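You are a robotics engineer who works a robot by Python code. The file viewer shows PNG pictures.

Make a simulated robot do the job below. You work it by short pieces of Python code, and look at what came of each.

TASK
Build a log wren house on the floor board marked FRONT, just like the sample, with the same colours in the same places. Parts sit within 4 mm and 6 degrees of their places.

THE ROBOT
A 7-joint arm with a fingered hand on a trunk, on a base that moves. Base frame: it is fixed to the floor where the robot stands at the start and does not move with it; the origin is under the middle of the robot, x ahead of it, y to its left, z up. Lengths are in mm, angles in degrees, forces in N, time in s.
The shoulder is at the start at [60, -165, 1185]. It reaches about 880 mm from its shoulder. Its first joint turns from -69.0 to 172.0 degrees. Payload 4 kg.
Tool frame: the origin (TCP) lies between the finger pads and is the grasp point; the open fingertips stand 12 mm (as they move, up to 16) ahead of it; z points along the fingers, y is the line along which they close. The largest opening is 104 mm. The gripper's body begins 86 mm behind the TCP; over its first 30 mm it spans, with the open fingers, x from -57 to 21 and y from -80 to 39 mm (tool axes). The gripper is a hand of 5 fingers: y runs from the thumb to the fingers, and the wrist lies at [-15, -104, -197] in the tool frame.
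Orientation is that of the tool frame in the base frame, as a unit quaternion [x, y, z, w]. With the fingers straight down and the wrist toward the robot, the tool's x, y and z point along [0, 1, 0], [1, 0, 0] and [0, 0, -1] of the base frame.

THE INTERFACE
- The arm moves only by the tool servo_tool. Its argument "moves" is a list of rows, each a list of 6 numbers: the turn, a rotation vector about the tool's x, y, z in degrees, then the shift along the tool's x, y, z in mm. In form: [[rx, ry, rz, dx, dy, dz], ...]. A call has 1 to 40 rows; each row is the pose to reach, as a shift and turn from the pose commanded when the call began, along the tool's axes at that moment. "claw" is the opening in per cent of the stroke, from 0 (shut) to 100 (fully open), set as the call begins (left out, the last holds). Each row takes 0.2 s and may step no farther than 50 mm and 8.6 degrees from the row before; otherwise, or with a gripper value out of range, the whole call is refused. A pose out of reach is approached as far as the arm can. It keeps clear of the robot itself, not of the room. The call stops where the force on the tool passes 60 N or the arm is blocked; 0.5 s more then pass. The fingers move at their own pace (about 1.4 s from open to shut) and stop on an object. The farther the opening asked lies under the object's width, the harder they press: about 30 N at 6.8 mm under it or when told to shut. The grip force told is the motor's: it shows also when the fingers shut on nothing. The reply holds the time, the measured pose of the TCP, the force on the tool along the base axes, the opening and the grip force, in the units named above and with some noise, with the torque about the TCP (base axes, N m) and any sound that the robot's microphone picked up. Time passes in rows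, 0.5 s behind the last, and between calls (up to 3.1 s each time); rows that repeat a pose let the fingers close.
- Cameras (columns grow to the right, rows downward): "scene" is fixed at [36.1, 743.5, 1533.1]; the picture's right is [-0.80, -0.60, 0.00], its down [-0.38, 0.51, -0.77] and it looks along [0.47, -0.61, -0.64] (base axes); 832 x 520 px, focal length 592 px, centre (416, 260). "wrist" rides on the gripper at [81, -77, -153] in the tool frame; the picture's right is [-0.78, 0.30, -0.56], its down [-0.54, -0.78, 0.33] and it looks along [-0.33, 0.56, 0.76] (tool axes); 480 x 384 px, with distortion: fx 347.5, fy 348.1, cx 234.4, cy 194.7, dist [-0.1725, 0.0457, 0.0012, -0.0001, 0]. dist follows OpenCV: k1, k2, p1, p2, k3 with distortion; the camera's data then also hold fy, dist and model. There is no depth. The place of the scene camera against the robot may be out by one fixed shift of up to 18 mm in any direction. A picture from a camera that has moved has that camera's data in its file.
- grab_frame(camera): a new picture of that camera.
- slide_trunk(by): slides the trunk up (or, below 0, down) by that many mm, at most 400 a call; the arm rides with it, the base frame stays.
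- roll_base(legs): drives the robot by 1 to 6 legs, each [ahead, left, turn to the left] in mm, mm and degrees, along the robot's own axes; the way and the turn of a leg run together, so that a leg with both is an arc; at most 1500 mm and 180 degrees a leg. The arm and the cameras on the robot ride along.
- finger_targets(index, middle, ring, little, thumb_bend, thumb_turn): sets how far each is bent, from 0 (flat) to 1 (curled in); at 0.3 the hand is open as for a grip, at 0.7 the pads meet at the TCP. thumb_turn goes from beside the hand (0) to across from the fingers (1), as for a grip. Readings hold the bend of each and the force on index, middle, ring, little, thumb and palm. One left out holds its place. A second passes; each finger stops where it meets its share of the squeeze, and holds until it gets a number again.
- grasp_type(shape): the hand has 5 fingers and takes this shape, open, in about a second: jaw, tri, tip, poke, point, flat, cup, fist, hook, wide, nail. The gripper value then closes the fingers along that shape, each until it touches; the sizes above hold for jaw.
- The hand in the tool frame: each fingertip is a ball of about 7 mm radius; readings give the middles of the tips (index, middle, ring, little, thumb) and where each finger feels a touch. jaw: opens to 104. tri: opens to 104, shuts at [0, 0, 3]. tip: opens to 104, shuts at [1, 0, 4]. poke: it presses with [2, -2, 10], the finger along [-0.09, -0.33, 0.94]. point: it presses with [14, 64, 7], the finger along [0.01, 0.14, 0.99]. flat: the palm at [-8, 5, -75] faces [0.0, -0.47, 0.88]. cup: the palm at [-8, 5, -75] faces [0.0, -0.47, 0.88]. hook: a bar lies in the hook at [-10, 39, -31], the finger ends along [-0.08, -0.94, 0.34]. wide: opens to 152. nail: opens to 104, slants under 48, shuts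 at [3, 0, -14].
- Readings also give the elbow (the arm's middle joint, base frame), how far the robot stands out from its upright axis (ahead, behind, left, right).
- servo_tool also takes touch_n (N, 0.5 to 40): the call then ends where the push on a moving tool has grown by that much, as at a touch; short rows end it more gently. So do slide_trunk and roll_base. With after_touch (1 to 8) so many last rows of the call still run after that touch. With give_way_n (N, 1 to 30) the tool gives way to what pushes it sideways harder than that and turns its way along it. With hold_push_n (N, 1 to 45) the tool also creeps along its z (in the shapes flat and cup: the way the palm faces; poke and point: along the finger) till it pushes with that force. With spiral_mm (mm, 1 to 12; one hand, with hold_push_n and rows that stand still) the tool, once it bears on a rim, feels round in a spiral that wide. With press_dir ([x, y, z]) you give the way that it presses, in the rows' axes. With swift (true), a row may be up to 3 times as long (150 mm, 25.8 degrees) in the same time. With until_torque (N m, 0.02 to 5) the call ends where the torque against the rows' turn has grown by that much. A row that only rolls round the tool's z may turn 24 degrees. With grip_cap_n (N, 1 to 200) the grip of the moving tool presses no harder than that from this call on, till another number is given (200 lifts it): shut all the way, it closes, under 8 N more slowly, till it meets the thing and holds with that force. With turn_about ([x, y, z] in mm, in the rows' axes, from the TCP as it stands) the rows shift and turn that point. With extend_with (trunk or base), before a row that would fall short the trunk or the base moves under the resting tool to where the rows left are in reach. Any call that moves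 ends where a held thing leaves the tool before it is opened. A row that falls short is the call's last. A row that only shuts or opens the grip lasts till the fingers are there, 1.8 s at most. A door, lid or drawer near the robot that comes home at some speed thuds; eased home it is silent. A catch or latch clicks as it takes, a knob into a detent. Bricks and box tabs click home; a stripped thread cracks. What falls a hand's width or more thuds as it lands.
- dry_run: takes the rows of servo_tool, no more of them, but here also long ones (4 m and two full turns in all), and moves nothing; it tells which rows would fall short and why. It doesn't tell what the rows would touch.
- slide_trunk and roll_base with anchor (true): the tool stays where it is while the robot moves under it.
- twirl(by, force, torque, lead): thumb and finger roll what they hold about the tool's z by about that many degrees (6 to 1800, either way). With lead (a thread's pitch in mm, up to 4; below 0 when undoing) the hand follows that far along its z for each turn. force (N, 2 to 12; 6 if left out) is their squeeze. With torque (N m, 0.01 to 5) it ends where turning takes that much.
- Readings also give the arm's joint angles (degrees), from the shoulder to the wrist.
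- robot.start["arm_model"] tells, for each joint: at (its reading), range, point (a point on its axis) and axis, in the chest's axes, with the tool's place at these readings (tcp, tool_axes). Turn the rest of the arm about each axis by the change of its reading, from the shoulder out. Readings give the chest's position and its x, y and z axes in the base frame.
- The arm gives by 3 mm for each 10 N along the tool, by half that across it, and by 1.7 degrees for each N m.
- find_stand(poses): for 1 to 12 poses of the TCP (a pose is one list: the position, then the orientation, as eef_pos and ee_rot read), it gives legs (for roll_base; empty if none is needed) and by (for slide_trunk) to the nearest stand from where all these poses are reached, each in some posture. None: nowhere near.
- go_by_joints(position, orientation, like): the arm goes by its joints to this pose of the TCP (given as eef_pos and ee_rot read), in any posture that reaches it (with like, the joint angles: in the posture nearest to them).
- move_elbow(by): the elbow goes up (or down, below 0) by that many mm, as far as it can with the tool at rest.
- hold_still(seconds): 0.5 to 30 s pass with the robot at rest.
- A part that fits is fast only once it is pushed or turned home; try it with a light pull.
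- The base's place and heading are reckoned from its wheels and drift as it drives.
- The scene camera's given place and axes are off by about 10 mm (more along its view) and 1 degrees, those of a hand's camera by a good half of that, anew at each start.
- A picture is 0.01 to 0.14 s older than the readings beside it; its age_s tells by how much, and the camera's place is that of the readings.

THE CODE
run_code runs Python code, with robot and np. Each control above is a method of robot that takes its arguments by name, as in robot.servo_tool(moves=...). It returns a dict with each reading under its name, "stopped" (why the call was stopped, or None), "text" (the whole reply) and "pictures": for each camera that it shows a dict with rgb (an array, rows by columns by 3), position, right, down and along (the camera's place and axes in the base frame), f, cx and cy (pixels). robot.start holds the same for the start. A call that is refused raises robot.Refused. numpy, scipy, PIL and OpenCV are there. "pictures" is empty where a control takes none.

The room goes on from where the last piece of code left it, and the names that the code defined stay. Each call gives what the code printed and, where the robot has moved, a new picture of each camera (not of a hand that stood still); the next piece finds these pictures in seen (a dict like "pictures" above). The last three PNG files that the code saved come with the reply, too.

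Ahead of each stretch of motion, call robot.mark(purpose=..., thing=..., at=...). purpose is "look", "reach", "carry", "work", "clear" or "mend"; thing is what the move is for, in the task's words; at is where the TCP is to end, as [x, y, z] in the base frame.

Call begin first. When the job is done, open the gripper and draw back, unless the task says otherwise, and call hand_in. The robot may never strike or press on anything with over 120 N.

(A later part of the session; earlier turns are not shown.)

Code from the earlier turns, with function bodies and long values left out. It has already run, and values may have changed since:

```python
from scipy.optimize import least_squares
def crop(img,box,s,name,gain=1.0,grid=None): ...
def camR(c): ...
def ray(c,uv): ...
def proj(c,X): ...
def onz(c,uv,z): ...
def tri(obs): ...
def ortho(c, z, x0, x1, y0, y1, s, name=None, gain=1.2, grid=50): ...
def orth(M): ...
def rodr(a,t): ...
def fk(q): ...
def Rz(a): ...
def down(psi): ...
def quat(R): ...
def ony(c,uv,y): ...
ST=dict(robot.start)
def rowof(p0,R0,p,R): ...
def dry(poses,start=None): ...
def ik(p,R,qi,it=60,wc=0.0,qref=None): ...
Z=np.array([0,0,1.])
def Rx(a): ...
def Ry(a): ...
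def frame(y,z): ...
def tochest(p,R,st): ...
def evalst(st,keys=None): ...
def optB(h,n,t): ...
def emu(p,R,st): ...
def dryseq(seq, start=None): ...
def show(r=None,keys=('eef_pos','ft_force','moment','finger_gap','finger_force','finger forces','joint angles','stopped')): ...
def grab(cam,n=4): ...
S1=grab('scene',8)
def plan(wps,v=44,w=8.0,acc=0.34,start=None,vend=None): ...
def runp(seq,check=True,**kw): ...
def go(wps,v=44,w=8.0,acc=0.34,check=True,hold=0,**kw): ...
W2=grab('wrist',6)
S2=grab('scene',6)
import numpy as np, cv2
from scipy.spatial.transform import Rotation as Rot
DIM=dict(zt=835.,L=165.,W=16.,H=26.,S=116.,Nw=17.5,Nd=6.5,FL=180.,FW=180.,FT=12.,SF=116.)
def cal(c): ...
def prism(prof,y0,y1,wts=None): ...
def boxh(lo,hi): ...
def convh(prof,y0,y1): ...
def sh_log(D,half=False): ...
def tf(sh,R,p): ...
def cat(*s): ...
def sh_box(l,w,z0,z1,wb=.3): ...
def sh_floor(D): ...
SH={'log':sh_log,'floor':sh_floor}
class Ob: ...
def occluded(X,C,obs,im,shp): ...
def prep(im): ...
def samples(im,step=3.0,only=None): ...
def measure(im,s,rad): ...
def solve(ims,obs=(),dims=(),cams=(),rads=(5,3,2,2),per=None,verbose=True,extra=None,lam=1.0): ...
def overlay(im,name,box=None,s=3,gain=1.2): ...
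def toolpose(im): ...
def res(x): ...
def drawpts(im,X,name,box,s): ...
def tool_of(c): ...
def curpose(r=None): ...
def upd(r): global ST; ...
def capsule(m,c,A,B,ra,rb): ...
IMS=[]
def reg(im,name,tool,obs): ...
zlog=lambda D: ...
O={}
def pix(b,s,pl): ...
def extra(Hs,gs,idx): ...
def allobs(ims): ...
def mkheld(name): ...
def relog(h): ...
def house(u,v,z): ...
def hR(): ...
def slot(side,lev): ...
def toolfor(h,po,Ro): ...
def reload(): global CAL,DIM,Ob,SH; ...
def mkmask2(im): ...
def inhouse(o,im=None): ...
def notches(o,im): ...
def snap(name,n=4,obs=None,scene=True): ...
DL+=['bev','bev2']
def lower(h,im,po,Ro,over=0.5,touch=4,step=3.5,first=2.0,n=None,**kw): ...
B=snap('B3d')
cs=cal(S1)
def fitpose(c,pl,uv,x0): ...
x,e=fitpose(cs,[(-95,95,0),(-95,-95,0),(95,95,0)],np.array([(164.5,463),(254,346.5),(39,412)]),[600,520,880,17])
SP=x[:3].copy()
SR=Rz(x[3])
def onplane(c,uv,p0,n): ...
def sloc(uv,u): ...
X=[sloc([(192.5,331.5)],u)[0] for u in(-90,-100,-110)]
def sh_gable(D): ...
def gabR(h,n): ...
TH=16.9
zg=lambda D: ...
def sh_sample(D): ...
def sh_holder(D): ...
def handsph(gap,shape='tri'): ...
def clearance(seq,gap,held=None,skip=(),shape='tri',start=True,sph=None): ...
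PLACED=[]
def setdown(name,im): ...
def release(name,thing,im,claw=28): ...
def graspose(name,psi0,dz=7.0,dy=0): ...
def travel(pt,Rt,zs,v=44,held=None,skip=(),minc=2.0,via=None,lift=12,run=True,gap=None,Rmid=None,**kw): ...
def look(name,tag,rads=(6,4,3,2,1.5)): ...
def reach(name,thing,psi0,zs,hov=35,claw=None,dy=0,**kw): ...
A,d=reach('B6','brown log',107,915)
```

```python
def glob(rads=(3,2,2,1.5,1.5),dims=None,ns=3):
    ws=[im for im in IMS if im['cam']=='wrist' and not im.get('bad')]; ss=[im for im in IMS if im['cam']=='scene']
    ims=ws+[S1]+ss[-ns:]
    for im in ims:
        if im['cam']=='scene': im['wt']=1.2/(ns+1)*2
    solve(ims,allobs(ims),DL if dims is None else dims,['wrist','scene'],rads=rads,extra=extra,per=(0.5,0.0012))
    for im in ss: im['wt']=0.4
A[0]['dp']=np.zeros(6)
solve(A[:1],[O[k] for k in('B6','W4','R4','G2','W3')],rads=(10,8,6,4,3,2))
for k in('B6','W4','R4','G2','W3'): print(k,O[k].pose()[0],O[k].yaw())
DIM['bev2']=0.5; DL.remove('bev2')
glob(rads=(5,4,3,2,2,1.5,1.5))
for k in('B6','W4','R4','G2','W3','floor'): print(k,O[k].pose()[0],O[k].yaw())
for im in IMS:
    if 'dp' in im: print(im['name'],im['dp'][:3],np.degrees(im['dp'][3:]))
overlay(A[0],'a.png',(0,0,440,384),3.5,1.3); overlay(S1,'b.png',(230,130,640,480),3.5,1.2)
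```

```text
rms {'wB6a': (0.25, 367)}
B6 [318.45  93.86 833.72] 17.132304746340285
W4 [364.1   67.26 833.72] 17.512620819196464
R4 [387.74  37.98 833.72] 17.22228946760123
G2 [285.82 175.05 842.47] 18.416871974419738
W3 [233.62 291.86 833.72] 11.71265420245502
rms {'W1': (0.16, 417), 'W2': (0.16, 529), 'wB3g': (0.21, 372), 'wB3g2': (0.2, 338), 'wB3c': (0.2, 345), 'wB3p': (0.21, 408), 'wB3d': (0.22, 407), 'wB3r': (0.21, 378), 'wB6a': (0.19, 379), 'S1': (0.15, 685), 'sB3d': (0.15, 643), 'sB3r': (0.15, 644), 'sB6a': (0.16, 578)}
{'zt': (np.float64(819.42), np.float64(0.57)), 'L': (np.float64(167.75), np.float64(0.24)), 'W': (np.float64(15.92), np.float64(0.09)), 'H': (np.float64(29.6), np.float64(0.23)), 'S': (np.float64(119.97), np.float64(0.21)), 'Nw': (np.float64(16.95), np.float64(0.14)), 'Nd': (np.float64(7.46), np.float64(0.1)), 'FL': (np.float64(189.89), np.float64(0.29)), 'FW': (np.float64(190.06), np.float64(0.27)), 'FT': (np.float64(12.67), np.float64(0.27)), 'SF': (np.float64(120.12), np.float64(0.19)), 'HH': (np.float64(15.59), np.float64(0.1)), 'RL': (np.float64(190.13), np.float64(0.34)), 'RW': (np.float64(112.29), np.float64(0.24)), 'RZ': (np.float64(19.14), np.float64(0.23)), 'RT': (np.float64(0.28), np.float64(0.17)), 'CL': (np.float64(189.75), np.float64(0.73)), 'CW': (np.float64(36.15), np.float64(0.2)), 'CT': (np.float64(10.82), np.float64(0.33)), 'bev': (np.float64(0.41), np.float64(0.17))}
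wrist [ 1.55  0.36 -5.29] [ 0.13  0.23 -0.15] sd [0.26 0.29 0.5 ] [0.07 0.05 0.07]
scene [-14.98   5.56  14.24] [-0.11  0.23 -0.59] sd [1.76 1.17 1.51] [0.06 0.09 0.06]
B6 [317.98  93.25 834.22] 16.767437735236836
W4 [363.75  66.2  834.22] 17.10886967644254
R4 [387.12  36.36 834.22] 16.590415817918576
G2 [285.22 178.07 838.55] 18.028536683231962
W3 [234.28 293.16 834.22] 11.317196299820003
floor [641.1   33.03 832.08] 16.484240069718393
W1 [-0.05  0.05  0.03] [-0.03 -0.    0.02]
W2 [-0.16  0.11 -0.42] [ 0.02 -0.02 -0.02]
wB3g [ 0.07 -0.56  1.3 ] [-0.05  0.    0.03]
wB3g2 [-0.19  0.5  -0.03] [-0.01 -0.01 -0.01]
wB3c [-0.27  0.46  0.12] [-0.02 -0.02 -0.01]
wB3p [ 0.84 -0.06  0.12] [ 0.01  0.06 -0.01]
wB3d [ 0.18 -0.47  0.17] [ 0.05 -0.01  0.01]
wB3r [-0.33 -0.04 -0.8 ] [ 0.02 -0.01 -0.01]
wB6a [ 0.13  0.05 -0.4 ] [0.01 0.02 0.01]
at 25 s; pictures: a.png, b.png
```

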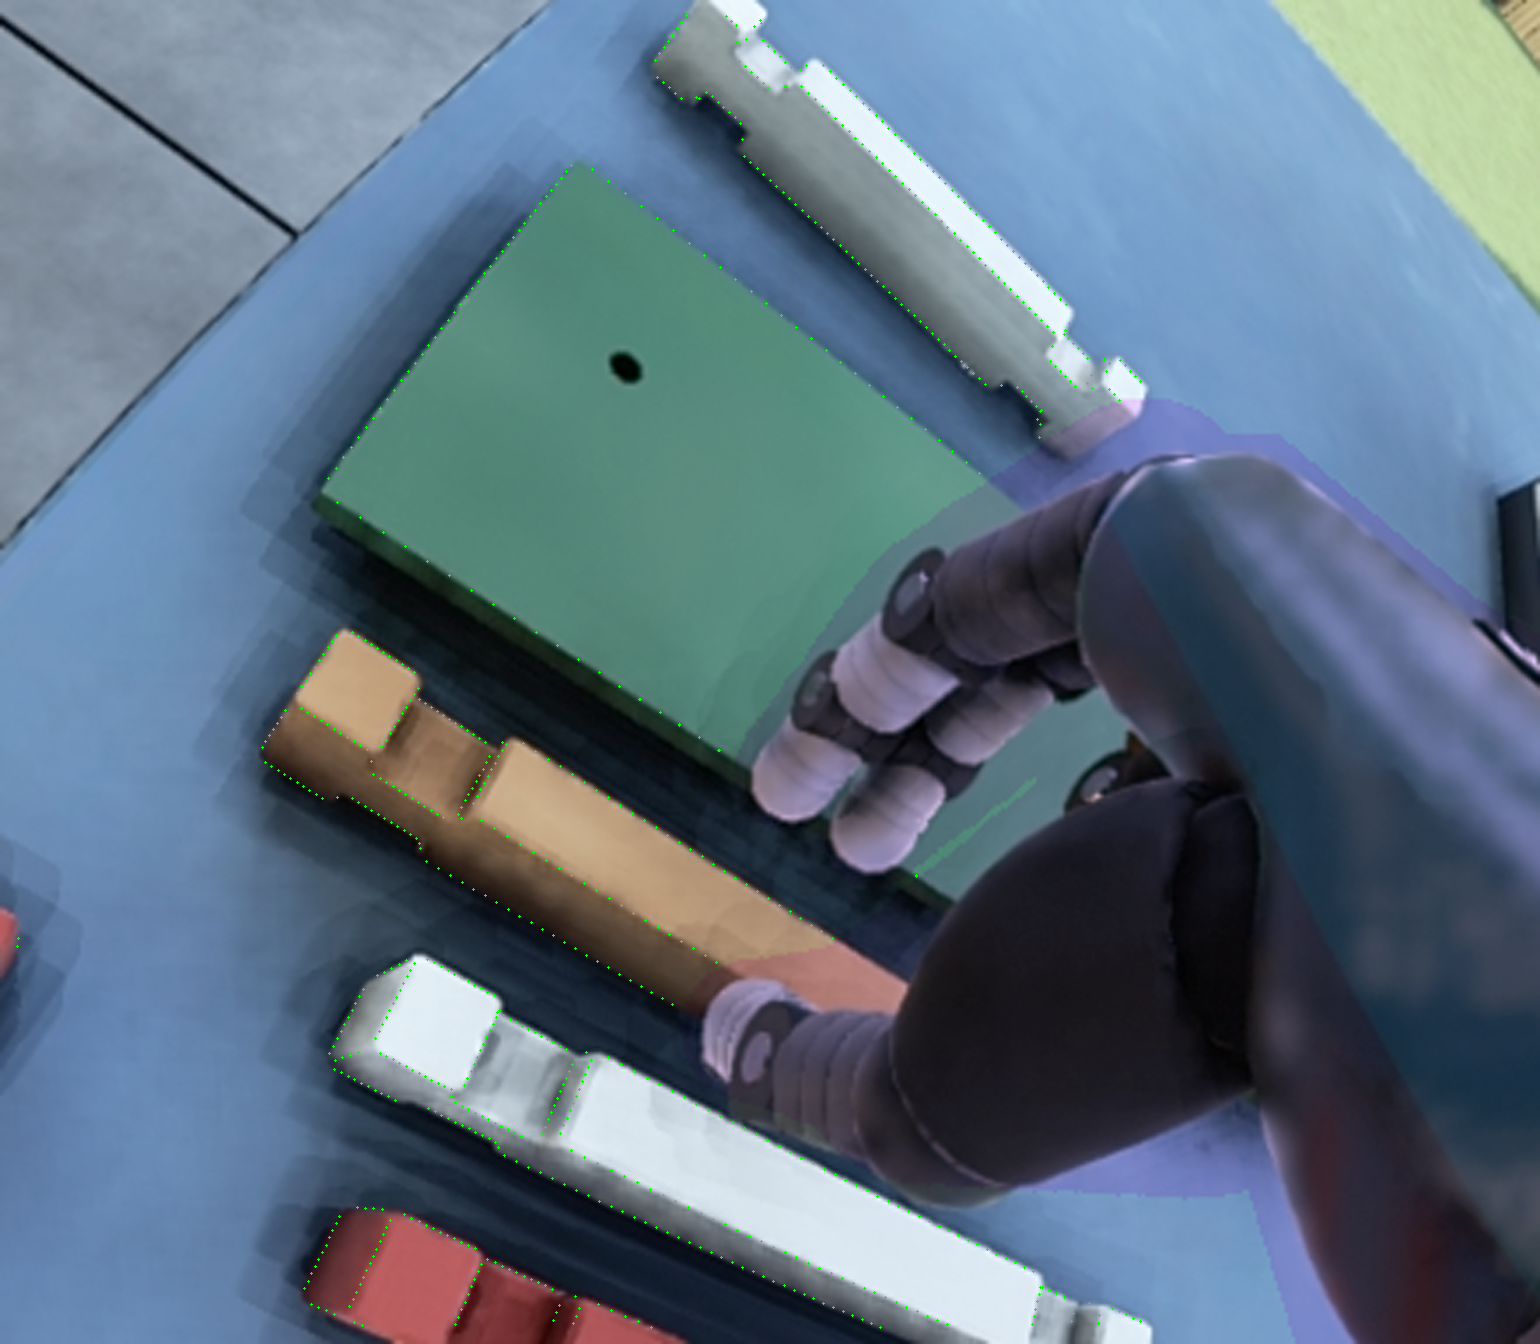

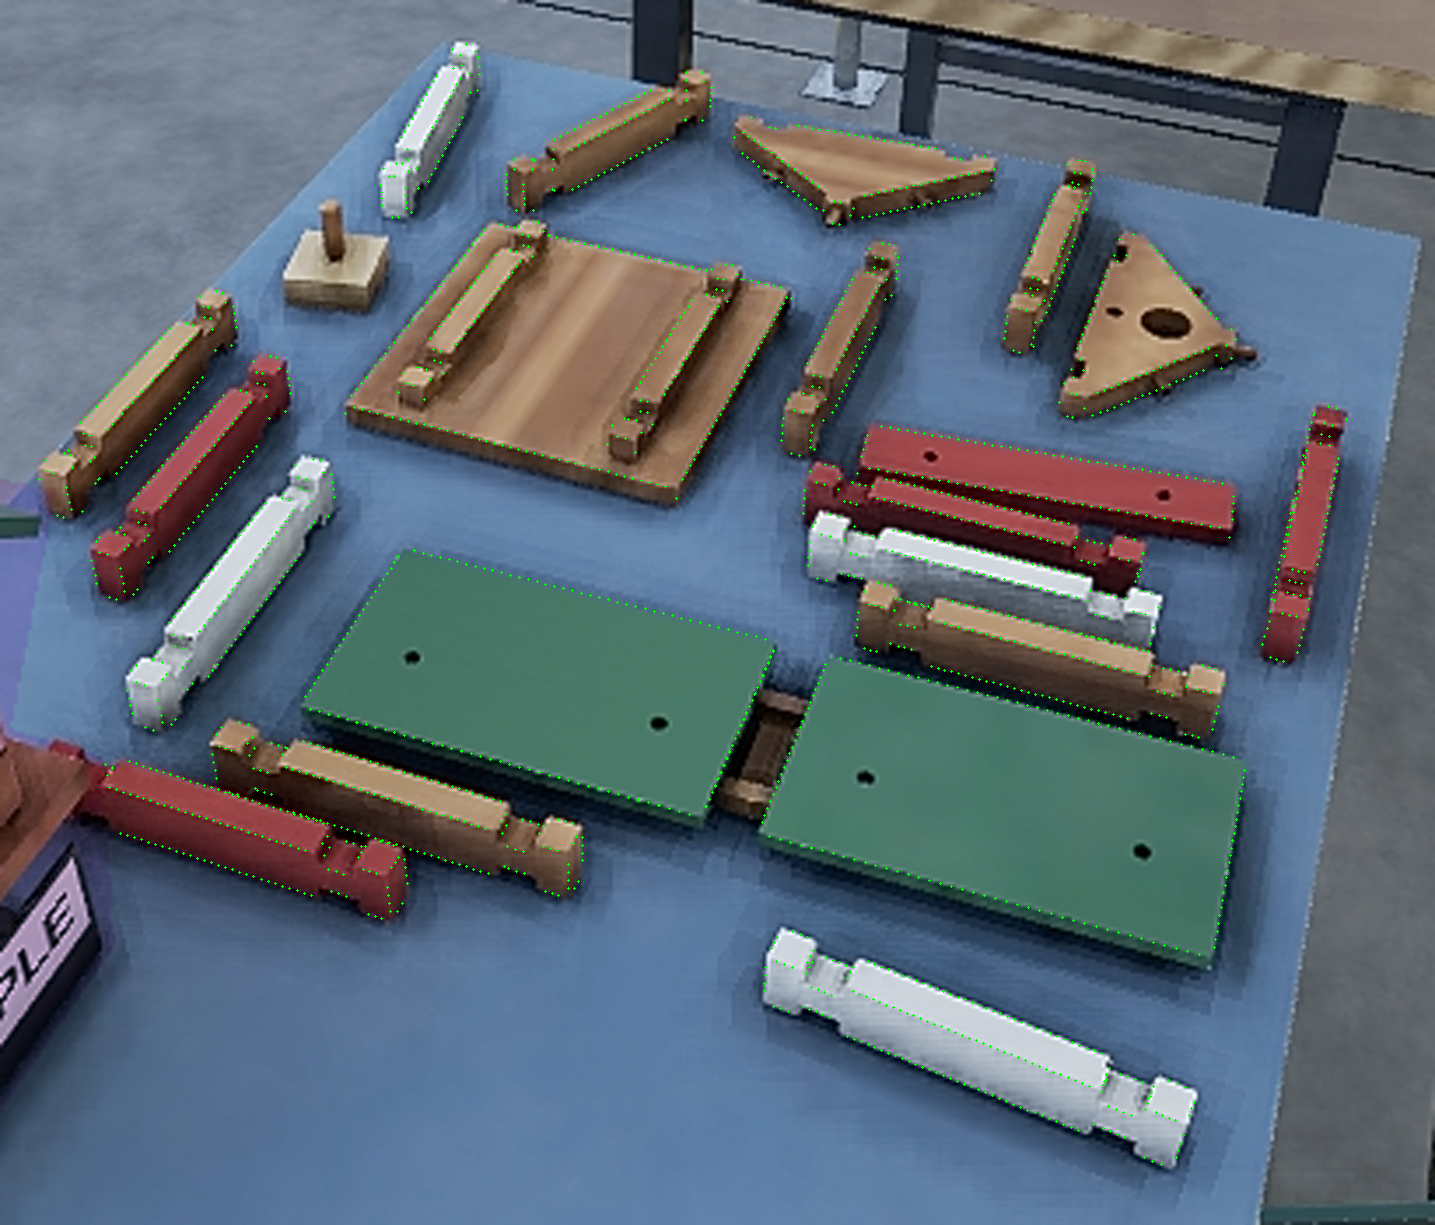

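```python
DIM['RT']=8.; DL.remove('RT'); TH=16.5; U=Rz(TH)[:,0]; V=Rz(TH)[:,1]; PITCH=31.; Z0=16.3
def slot(side,lev):
    S=60
    if side in 'LR': return house(0,S if side=='L' else -S,Z0+lev*PITCH),hR()@Rz(180)
    return house(S if side=='B' else -S,0,Z0+(lev+.5)*PITCH),hR()@Rz(90)
def asread(im,pt,Rt):
    te,Re=tooleff(im); p,R=curpose(); Q=R@Re.T; return p+Q@(pt-te),Q@Rt
def descend(name,psi0,im,dy=0,minc=1.0,dz=7.0):
    pg,Rg=graspose(name,psi0,dy=dy,dz=dz); st=tooleff(im); hgt=st[0][2]-pg[2]
    seq=plan([(pg+[0,0,hgt*.8],Rg),(pg+[0,0,hgt*.4],Rg),(pg,Rg)],v=16,start=st,acc=.5)
    cl=clearance(seq,ST['finger_gap']); print('clear',cl); assert min(v[0] for v in cl.values())>=minc
    r=runp([asread(im,*s) for s in seq]); print('F',ST['ft_force'],ST['finger forces'],ST['stopped'])
    A,d=look(name,'g',rads=(4,3,2,1.5)); te,Re=tooleff(A[0]); e=Re.T@(O[name].pose()[0]-te); print('in tool',e.round(1))
    assert abs(e[0])<8 and abs(e[1])<4 and 3<e[2]<12 and max(ST['finger forces'])<1.5,'not in place'
    return A
def close(name,im,cap=15):
    o=O[name]; te,Re=tooleff(im); po,Ro=o.pose()
    if (Re.T@Ro)[0,0]<0: Ro=Ro@Rz(180)
    upd(robot.servo_tool(moves=[[0]*6],claw=0,grip_cap_n=cap))
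    print('grip',ST['finger_gap'],ST['finger forces'],ST.get('touch'),'F',ST['ft_force'])
    h=Ob(name+'h',o.kind,Re.T@(po-te),Re.T@Ro,held=True); O[name]=h
    assert 6<ST['finger_gap']<17 and min(ST['finger forces'][0],ST['finger forces'][1])>2
    h.p[1]=-2.0; h.R=Rot.from_rotvec([1,0,-2],degrees=True).as_matrix()@np.diag([1,-1,-1.])
    A=snap(name+'c',scene=False); solve(A,[h],rads=(6,4,3,2,1.5),lam=1); print('in hand',relog(h))
    return h
def fitheld(name,tag,rads=(5,3,2,1.5),lam=1.0):
    h=O[name]; h=Ob(name+tag,h.kind,h.p,h.R,held=True); O[name]=h
    A=snap(name+tag); solve(A,[],rads=(4,3,2),per=(0.8,0.002),verbose=False); solve(A,[h],rads=rads,per=(0.8,0.002),lam=lam)
    print('in hand',relog(h),'sd',h.sd,'dp',A[0]['dp'][:3]); 
    if h.kind=='log': print('notches',[x.round(2) for x in notches(h,A[0])])
    return A
def carry(name,thing,side,lev,zs,hov=21,flip=False,**kw):
    h=O[name]; po,Ro=slot(side,lev)
    if flip: Ro=Ro@Rz(180)
    pt,Rt=toolfor(h,po,Ro); robot.mark(purpose='carry',thing=thing,at=pt.tolist())
    travel(pt+[0,0,hov],Rt,zs,held=h,lift=20,**kw); return fitheld(name,'p')
A=descend('B6',107,A[0]); h=close('B6',A[0])
A=carry('B6','brown log','L',0,915)
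overlay(A[0],'a.png',(0,60,400,384),3.5,1.3)
```

```text
clear {'W4': (-1.5, np.float64(4.0), 9), 'B6': (4.9, np.float64(2.5), 0), 'G2': (7.1, np.float64(3.8), 0), 'table': (10.6, np.float64(4.0), 0)}
Traceback (most recent call last):
  File "code32", line 38, in <module>
    A=descend('B6',107,A[0]); h=close('B6',A[0])
  File "code32", line 12, in descend
    cl=clearance(seq,ST['finger_gap']); print('clear',cl); assert min(v[0] for v in cl.values())>=minc
                                                                  ^^^^^^^^^^^^^^^^^^^^^^^^^^^^^^^^^^^^
AssertionError
at 25 s; pictures: none, as the robot has not moved
```

```python
def intool(im,uv,x):
    te,Re=tooleff(im); return (onplane(cal(im),[uv],te+x*Re[:,0],Re[:,0])[0]-te)@Re
w=A[0]; print(w['st']['fingertips'])
for nm,uv,xs in(('thumb j',(215.8,299),(7,9)),('idx dip',(232.4,198),(16,18)),('idx pip',(260,169.5),(18,20))):
    print(nm,[intool(w,uv,x).round(1) for x in xs])
te,Re=tooleff(W2)
for nm,a,b in(('thumb',(212.5,316.5),(440+67.8-.5,90+61.3-.5)),('dip',(237.5,184.5),(440+23.6-.5,90+59.3-.5)),('pip',(263,159),(440+21.8-.5,90+46.2-.5))):
    X,e=tri([(cal(W2),a),(cal(S2),b)]); print(nm,((X-te)@Re).round(1),e)
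print(W2['st']['fingertips'])
```

```text
[[9.3, 20.4, 3.9], [-9.1, 19.9, 3.8], [-24.3, -7.5, -55.7], [-36.4, -9.8, -61.4], [-0.3, -21.1, 3.9]]
thumb j [array([  7. , -29.2, -12.6]), array([  9. , -30.5, -16.5])]
idx dip [array([16. , 28. , -8.6]), array([ 18. ,  24.7, -13.2])]
idx pip [array([ 18. ,  35.2, -33.1]), array([ 20. ,  31.6, -37. ])]
thumb [  7.3 -38.6 -15.8] [array([-0.2,  0.4]), array([-0.1, -0.1])]
dip [16.2 37.5 -8.9] [array([-0.2,  0.2]), array([-0.1, -0.1])]
pip [ 19.   41.4 -34.5] [array([ 0.2, -0.1]), array([0. , 0.1])]
[[9.6, 28.6, 3.9], [-9.5, 29.1, 4.1], [-25.3, -6.9, -54.7], [-36.2, -7.7, -62.4], [0.9, -30.0, 2.7]]
at 25 s; pictures: none, as the robot has not moved
```

```python
def handsph(gap,shape='tri'):
    g=gap/2+7; S_=[]
    for x in ((9.5,-9) if shape!='tip' else (1,)): S_+=[(x,g,4,7.0),(x,g+4,-2.5,7.2),(x,g+8,-9,8),(x+1,g*.75+19,-34,9),(x+1,g*.4+24,-55,10)]
    S_+=[(0,-g-.8,3.3,7.2),(0,-g-3.5,-2.5,7.5),(0,-g-6,-8.5,7.8),(0,-g-9,-14.5,8.5),(0,-g*.8-16,-35,11),(0,-g*.5-22,-60,17)]
    S_+=[(-25,15,-38,10),(-40,12,-45,10),(-28,30,-55,10),(-44,28,-60,10),(0,10,-90,25),(-32,10,-90,25),(0,-45,-105,30),(-30,-45,-105,28),(-15,-70,-150,42),(-15,-104,-197,52),(81,-77,-165,28),(50,-85,-180,18)]
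    return np.array(S_,float)
def descend(name,psi0,im,dy=1,minc=1.0,dz=9.0,claw=None):
    pg,Rg=graspose(name,psi0,dy=dy,dz=dz); st=tooleff(im); hgt=st[0][2]-pg[2]
    seq=plan([(pg+[0,0,hgt*.8],Rg),(pg+[0,0,hgt*.4],Rg),(pg,Rg)],v=16 if claw is None else 9,start=st,acc=.5)
    cl=clearance(seq,ST['finger_gap'] if claw is None else claw*1.04); print('clear',cl); assert min(v[0] for v in cl.values())>=minc
    r=runp([asread(im,*s) for s in seq],**({} if claw is None else {'claw':claw})); print('F',ST['ft_force'],ST['finger forces'],ST['stopped'],ST['finger_gap'])
    A,d=look(name,'g',rads=(4,3,2,1.5)); te,Re=tooleff(A[0]); e=Re.T@(O[name].pose()[0]-te); print('in tool',e.round(1))
    assert abs(e[0])<8 and abs(e[1]+dy)<4 and abs(e[2]-dz)<3.5 and max(ST['finger forces'])<1.5,'not in place'
    return A
A=descend('B6',107,A[0],dy=1,dz=11,claw=22,minc=0); h=close('B6',A[0])
A=carry('B6','brown log','L',0,918)
overlay(A[0],'a.png',(0,60,400,384),3.5,1.3)
```

```text
clear {'W4': (1.4, np.float64(5.0), 12), 'B6': (3.1, np.float64(3.5), 10), 'G2': (7.1, np.float64(5.0), 1), 'table': (14.8, np.float64(5.0), 0)}
F [0.2, 0.1, 0.3] [0.1, 0.0, 0.0, 0.0, 0.0, 0.0] None 22.5
rms {'wB6g': (0.24, 52), 'sB6g': (0.19, 12)}
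B6 moved [0.4 0.3 0. ] 0.1 sd [0.3  0.19 0.  ]
in tool [ 0.7 -0.1 11.9]
grip 11.2 [7.0, 6.9, 0.0, 0.0, 13.9, 0.0] [[9.2, 8.5, 3.7], [-9.3, 7.6, 3.8], None, None, [-0.1, -8.0, 2.4]] F [1.1, 0.0, -0.2]
rms {'wB6c': (0.31, 25)}
in hand [-0.55 -3.46 10.25  1.32 -0.67 -1.84]
clear {'W4': (5.0, np.float64(0.2), 11), 'floor': (6.9, np.float64(11.0), 61), 'G2': (13.3, np.float64(0.2), 1), 'table': (18.3, np.float64(0.2), 5)}
rows 11 err [-0.5  2.2  1.6] [ 0.37 -0.14 -0.29] F [-0.4, 0.6, -1.0] gap 11.1 stopped None q [ 48.  62. -60.  74. 111. -59. -70.]
rms {'wB6p': (0.19, 332), 'sB6p': (0.17, 378)}
in hand [-0.36 -2.91 12.31  1.21 -1.5  -0.72] sd [0.2  0.45 0.55 0.02 0.01 0.01] dp [-1.02  0.62 -0.18]
notches [array([-59.96,  64.45,  35.74]), array([59.98, 61.46, 37.93]), array([-0.02, -0.01,  1.  ])]
at 31 s; pictures: scene, wrist, a.png
```

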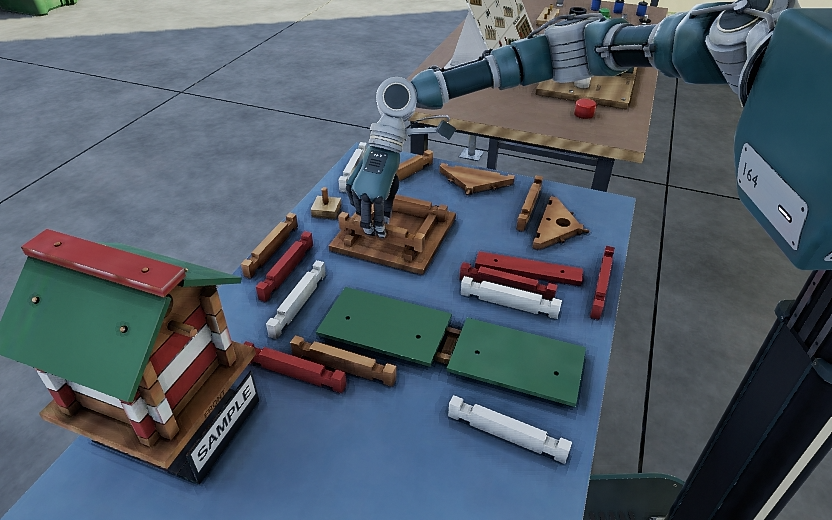

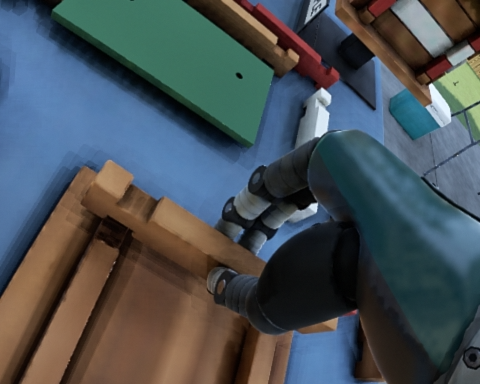

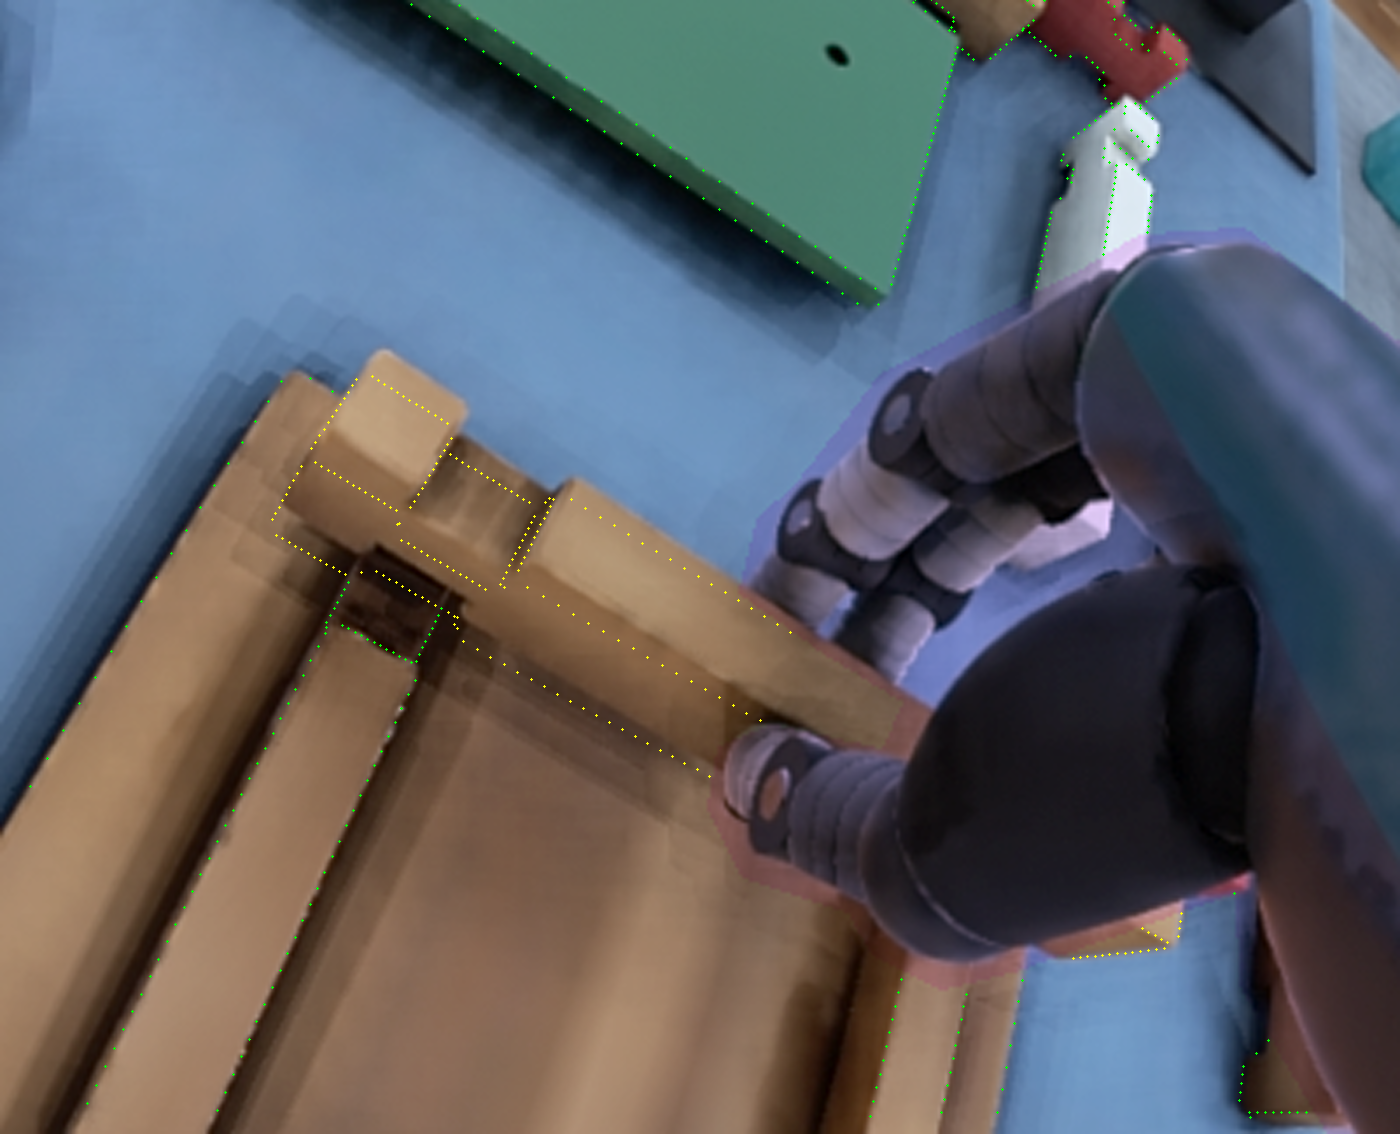

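```python
def score(ims,o,rad=1.5):
    t=0
    for im in ims:
        for s in samples(im,only=[o]):
            measure(im,s,rad); t+=(s['wm']*np.exp(-.5*(s['off']/.5)**2)).sum()*im.get('wt',1)
    return t
def multifit(A,h,starts,rads=(4,3,2,1.5),lam=1.0):
    best=None
    for p,R in starts:
        h.p,h.R=np.array(p,float),R; solve(A,[h],rads=rads,verbose=False,lam=lam); s=score(A,h)
        if best is None or s>best[0]: best=(s,h.p.copy(),h.R.copy())
    h.p,h.R=best[1:]; return best[0]
FLIP=np.diag([1,-1,-1.])
def touchy():
    t=ST.get('touch'); 
    if not t or t[4] is None: f=ST['fingertips']; return ((f[0][1]+f[1][1])/2+f[4][1])/2
    return (np.mean([x[1] for x in t[:2] if x is not None])+t[4][1])/2
def logstarts(h):
    y=touchy()+.5
    return [((h.p[0],y+dy,h.p[2]),Rot.from_rotvec([0,0,a],degrees=True).as_matrix()@FLIP) for dy in(-1.5,1.5) for a in(-3,0,3)]
def close(name,im,cap=15):
    o=O[name]; te,Re=tooleff(im); po,Ro=o.pose()
    if (Re.T@Ro)[0,0]<0: Ro=Ro@Rz(180)
    upd(robot.servo_tool(moves=[[0]*6],claw=0,grip_cap_n=cap))
    print('grip',ST['finger_gap'],ST['finger forces'],ST.get('touch'),'F',ST['ft_force'])
    h=Ob(name+'h',o.kind,Re.T@(po-te),Re.T@Ro,held=True); O[name]=h
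    assert 6<ST['finger_gap']<17 and min(ST['finger forces'][0],ST['finger forces'][1])>2
    A=snap(name+'c',scene=False); z=h.p[2]; s=multifit(A,h,logstarts(h),lam=2); print('in hand',relog(h),'score',round(s),'z before',round(z,1))
    return h
def fitheld(name,tag,rads=(5,3,2,1.5),lam=1.0):
    h=O[name]; h=Ob(name+tag,h.kind,h.p,h.R,held=True); O[name]=h
    A=snap(name+tag); h.fit=False; solve(A,[],rads=(4,3,2),per=(0.8,0.002),verbose=False); h.fit=True
    s=multifit(A,h,[(h.p.copy(),h.R.copy())]+(logstarts(h) if h.kind=='log' else []))
    solve(A,[h],rads=(1.5,1.5),per=(0.8,0.002),lam=lam)
    print('in hand',relog(h),'score',round(s),'touch y',round(touchy(),1),'sd',h.sd,'dp',A[0]['dp'][:3]); 
    if h.kind=='log': print('notches',[x.round(2) for x in notches(h,A[0])])
    return A
wc=[im for im in IMS if im['name']=='wB6c']; hc=[o for o in wc[0]['obs'] if o.held][0]
print(multifit(wc,hc,logstarts(hc)),relog(hc))
h=O['B6']; print(score(A,h)); print(multifit(A,h,logstarts(h))); solve(A,[h],rads=(1.5,1.5),per=(0.8,0.002)); print(relog(h),notches(h,A[0]),ST['touch'])
overlay(A[0],'a.png',(0,60,400,384),3.5,1.3); overlay(A[1],'b.png',(320,160,480,280),9,1.4)
```

```text
84.08968547059555 [-0.59 -0.01 10.4   1.36 -0.58  0.63]
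37.34997741252211
90.19108290990064
rms {'wB6p': (0.2, 382), 'sB6p': (0.17, 377)}
[-0.1  -1.2  11.47  2.03 -0.72  0.64] (array([-60.1 ,  67.55,  37.47]), array([59.76, 61.76, 37.99]), array([-0.  ,  0.01,  1.  ])) [[9.0, 8.4, 3.3], [-9.0, 7.1, 3.5], None, None, [0.1, -9.7, 2.7]]
at 31 s; pictures: a.png, b.png
```

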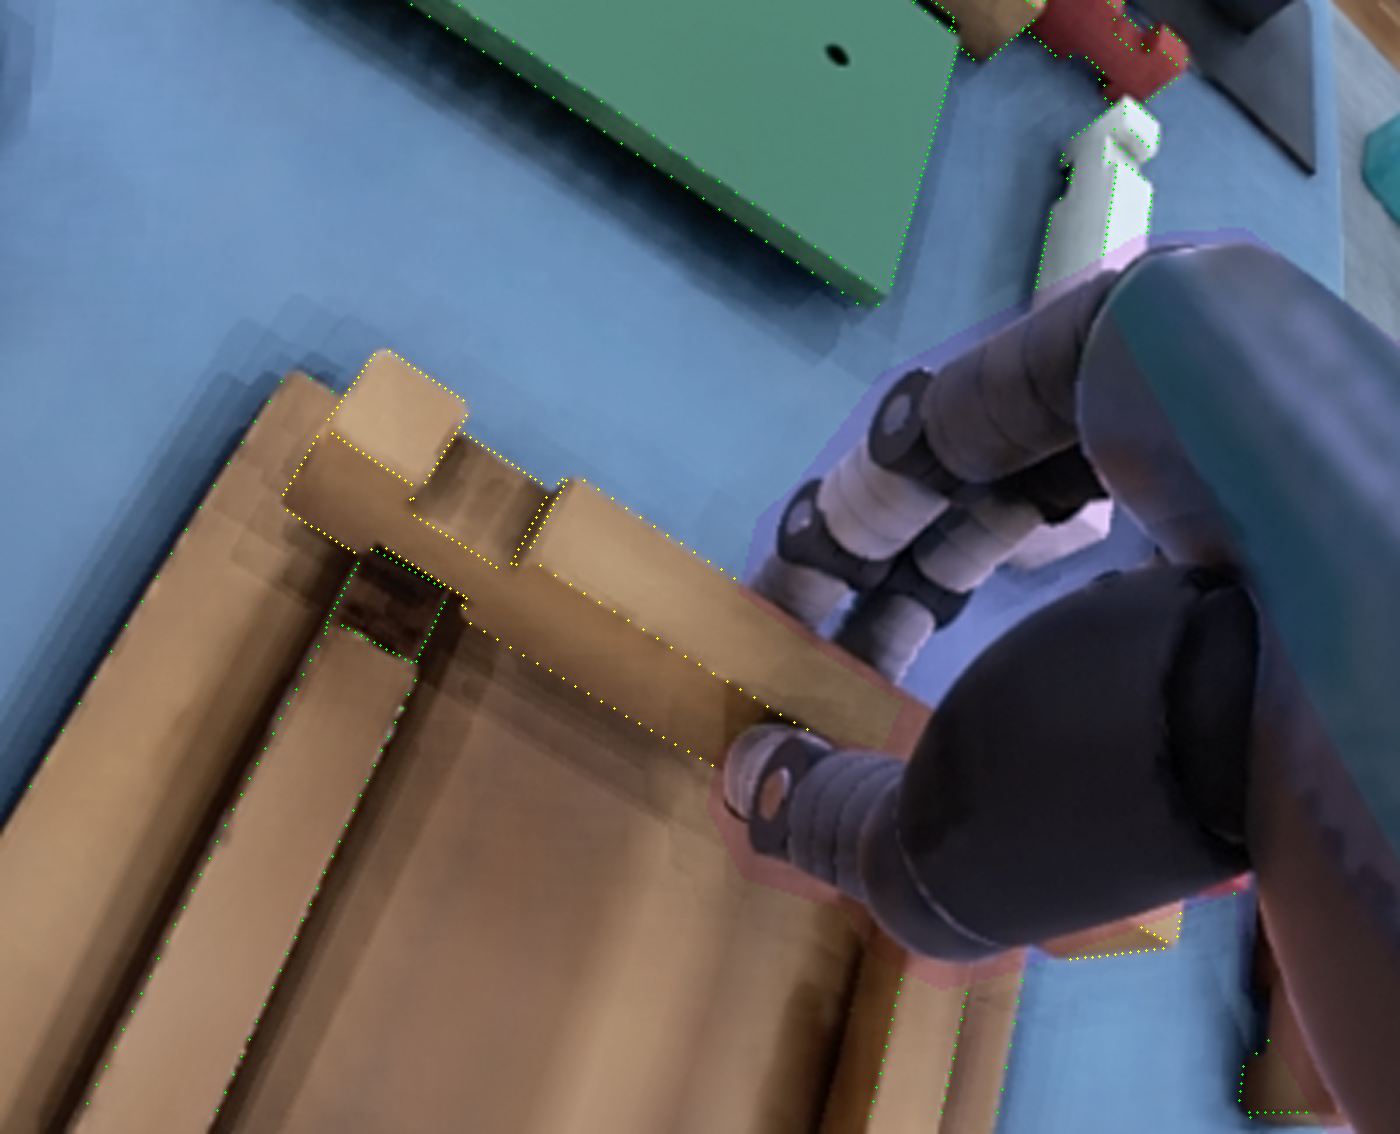

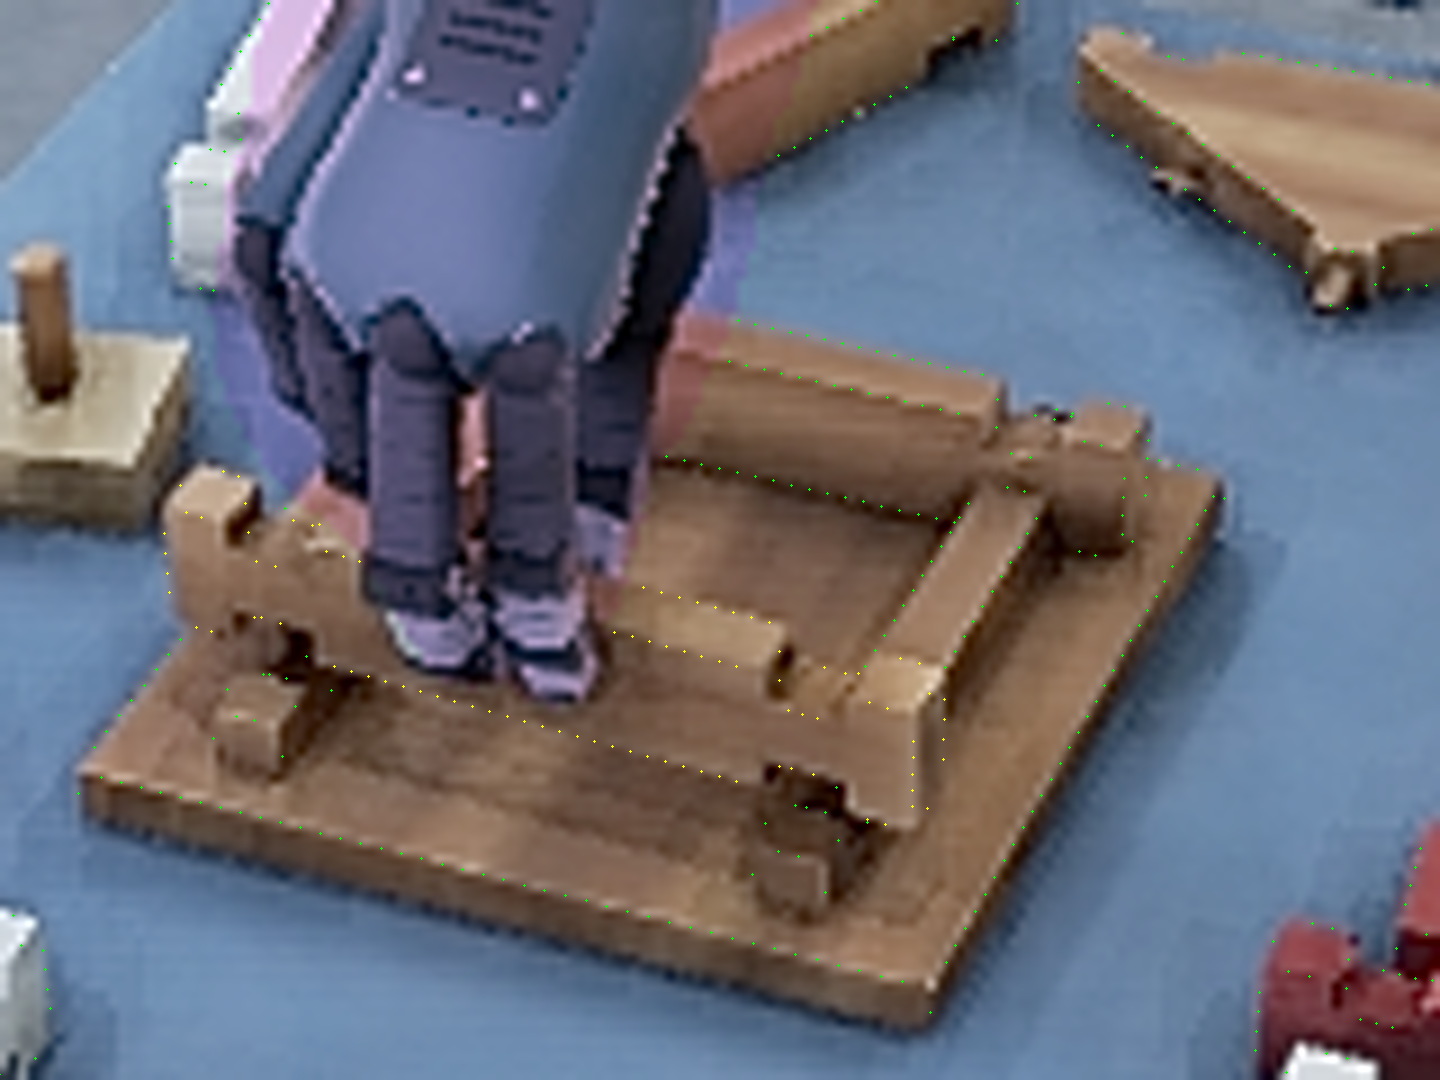

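```python
def seat(name,im,side,lev,flip=False,off=(0,0,0),**kw):
    po,Ro=slot(side,lev); po=po+hR()@np.array(off,float)
    if flip: Ro=Ro@Rz(180)
    left=lower(O[name],im,po,Ro,**kw); A=fitheld(name,'d')
    a,b,_=notches(O[name],A[0]); zz=(po-O['floor'].pose()[0])[2]; print('above seat',round(a[2]-zz,1),round(b[2]-zz,1))
    return A,max(a[2],b[2])-zz
A,e=seat('B6',A[0],'L',0)
overlay(A[0],'a.png',(0,60,400,384),3.5,1.3)
```

```text
drop 20.6 left [-1.53 -0.47 -0.73] rot [-0.12  0.24  0.02] F [-0.8, -0.5, -0.4] M [-0.02, 0.01, -0.03] None
rms {'wB6d': (0.21, 384), 'sB6d': (0.17, 376)}
in hand [-0.41 -1.32 10.97  1.83 -1.08  0.59] score 94 touch y -0.7 sd [0.13 0.28 0.41 0.01 0.01 0.  ] dp [-1.03  0.94 -0.32]
notches [array([-60.52,  60.41,  16.72]), array([59.48, 60.43, 17.  ]), array([-0., -0.,  1.])]
above seat 0.4 0.7
at 33 s; pictures: scene, wrist, a.png
```

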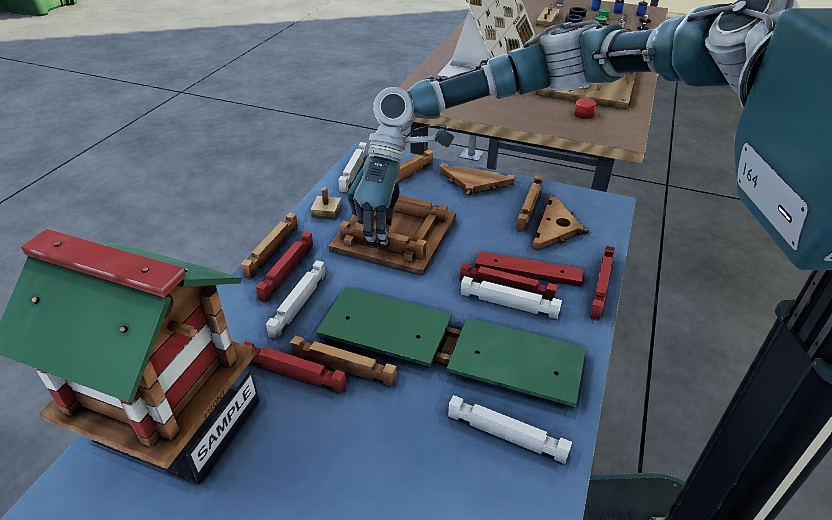

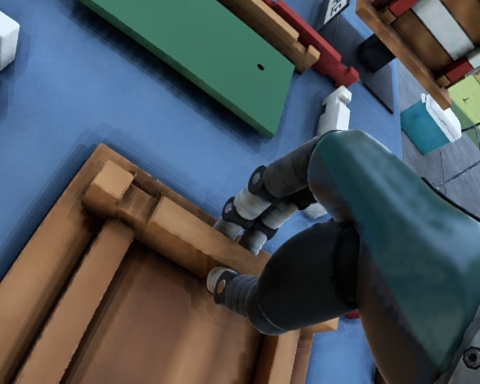

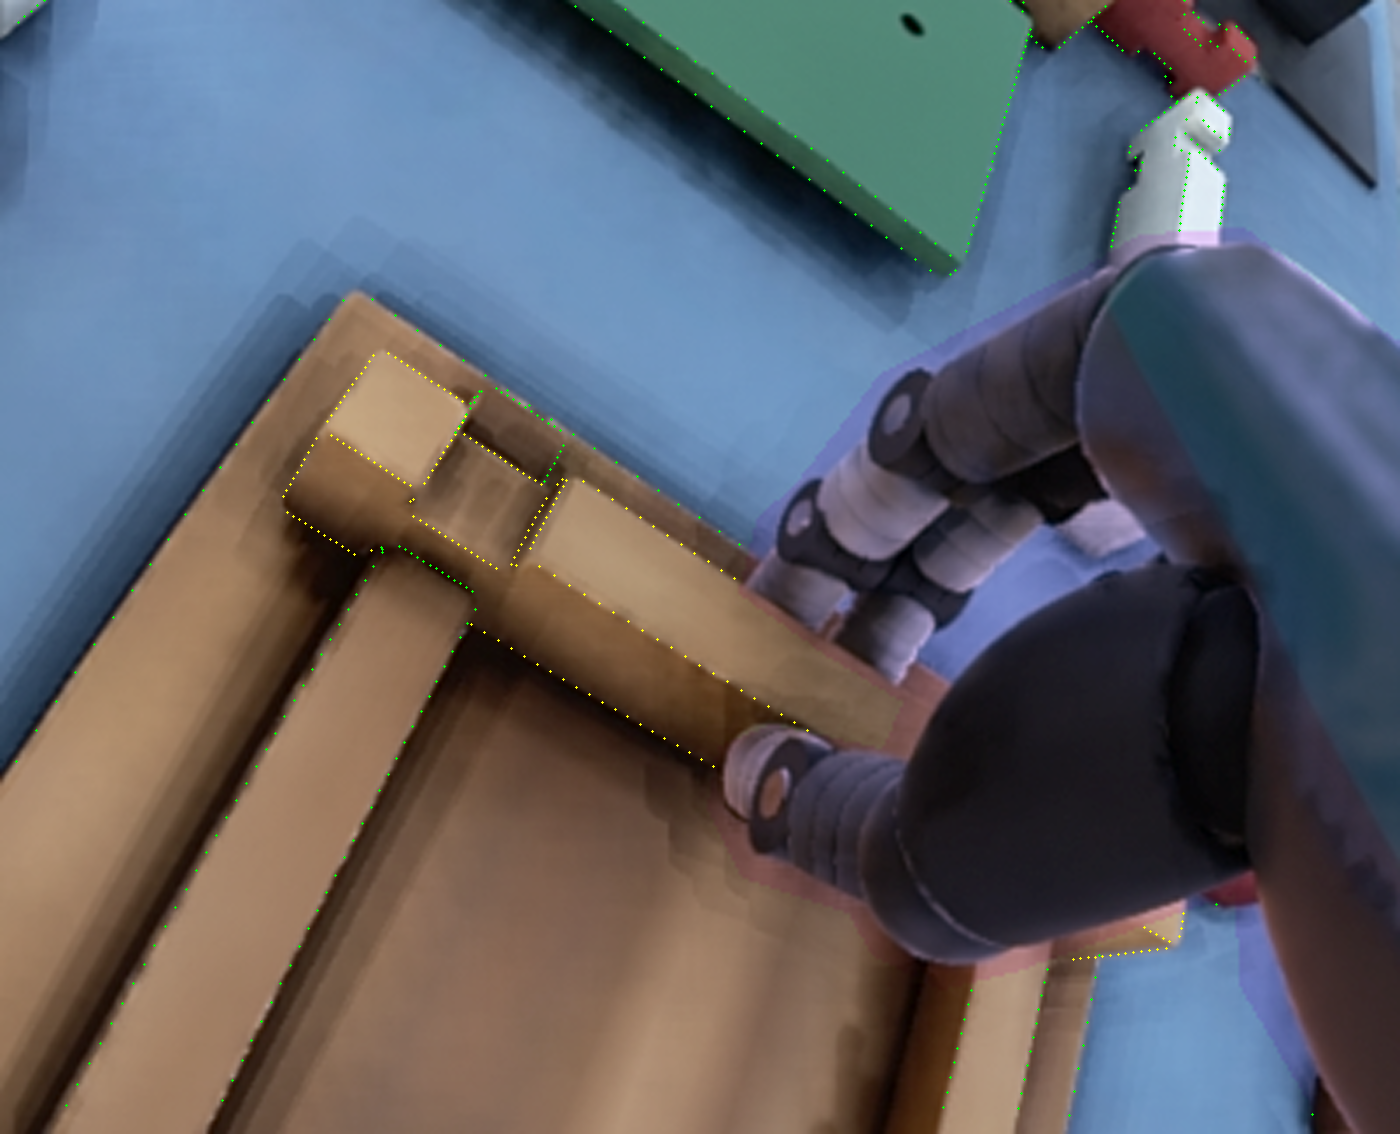

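```python
A=release('B6','brown log',A[0],claw=28)
A,d=reach('R1','red log',17,905,dy=1)
overlay(A[0],'a.png',(0,0,440,384),2.5,1.3)
```

```text
rms {'wB6r': (0.22, 360), 'sB6r': (0.17, 374)}
B6 seated [array([-60.5,  60.2,  16.6]), array([59.5, 60.3, 17. ]), array([-0.,  0.,  1.])] F [-1.3, 1.0, -0.8]
clear {'B6': (5.0, np.float64(0.2), 10), 'R1': (19.8, np.float64(15.0), 10), 'floor': (19.8, np.float64(0.2), 10), 'B2': (28.8, np.float64(15.0), 5)}
rows 15 err [1.1 0.3 1. ] [0.23 0.5  0.09] F [0.8, 0.6, 0.4] gap 27.6 stopped None q [ 61.  37. -70.  63.  38. -57.  57.]
rms {'wR1a': (0.21, 77), 'sR1a': (0.17, 12)}
R1 moved [-0.1  0.2  0. ] -0.2 sd [0.13 0.14 0.  ]
at 38 s; pictures: scene, wrist, a.png
```

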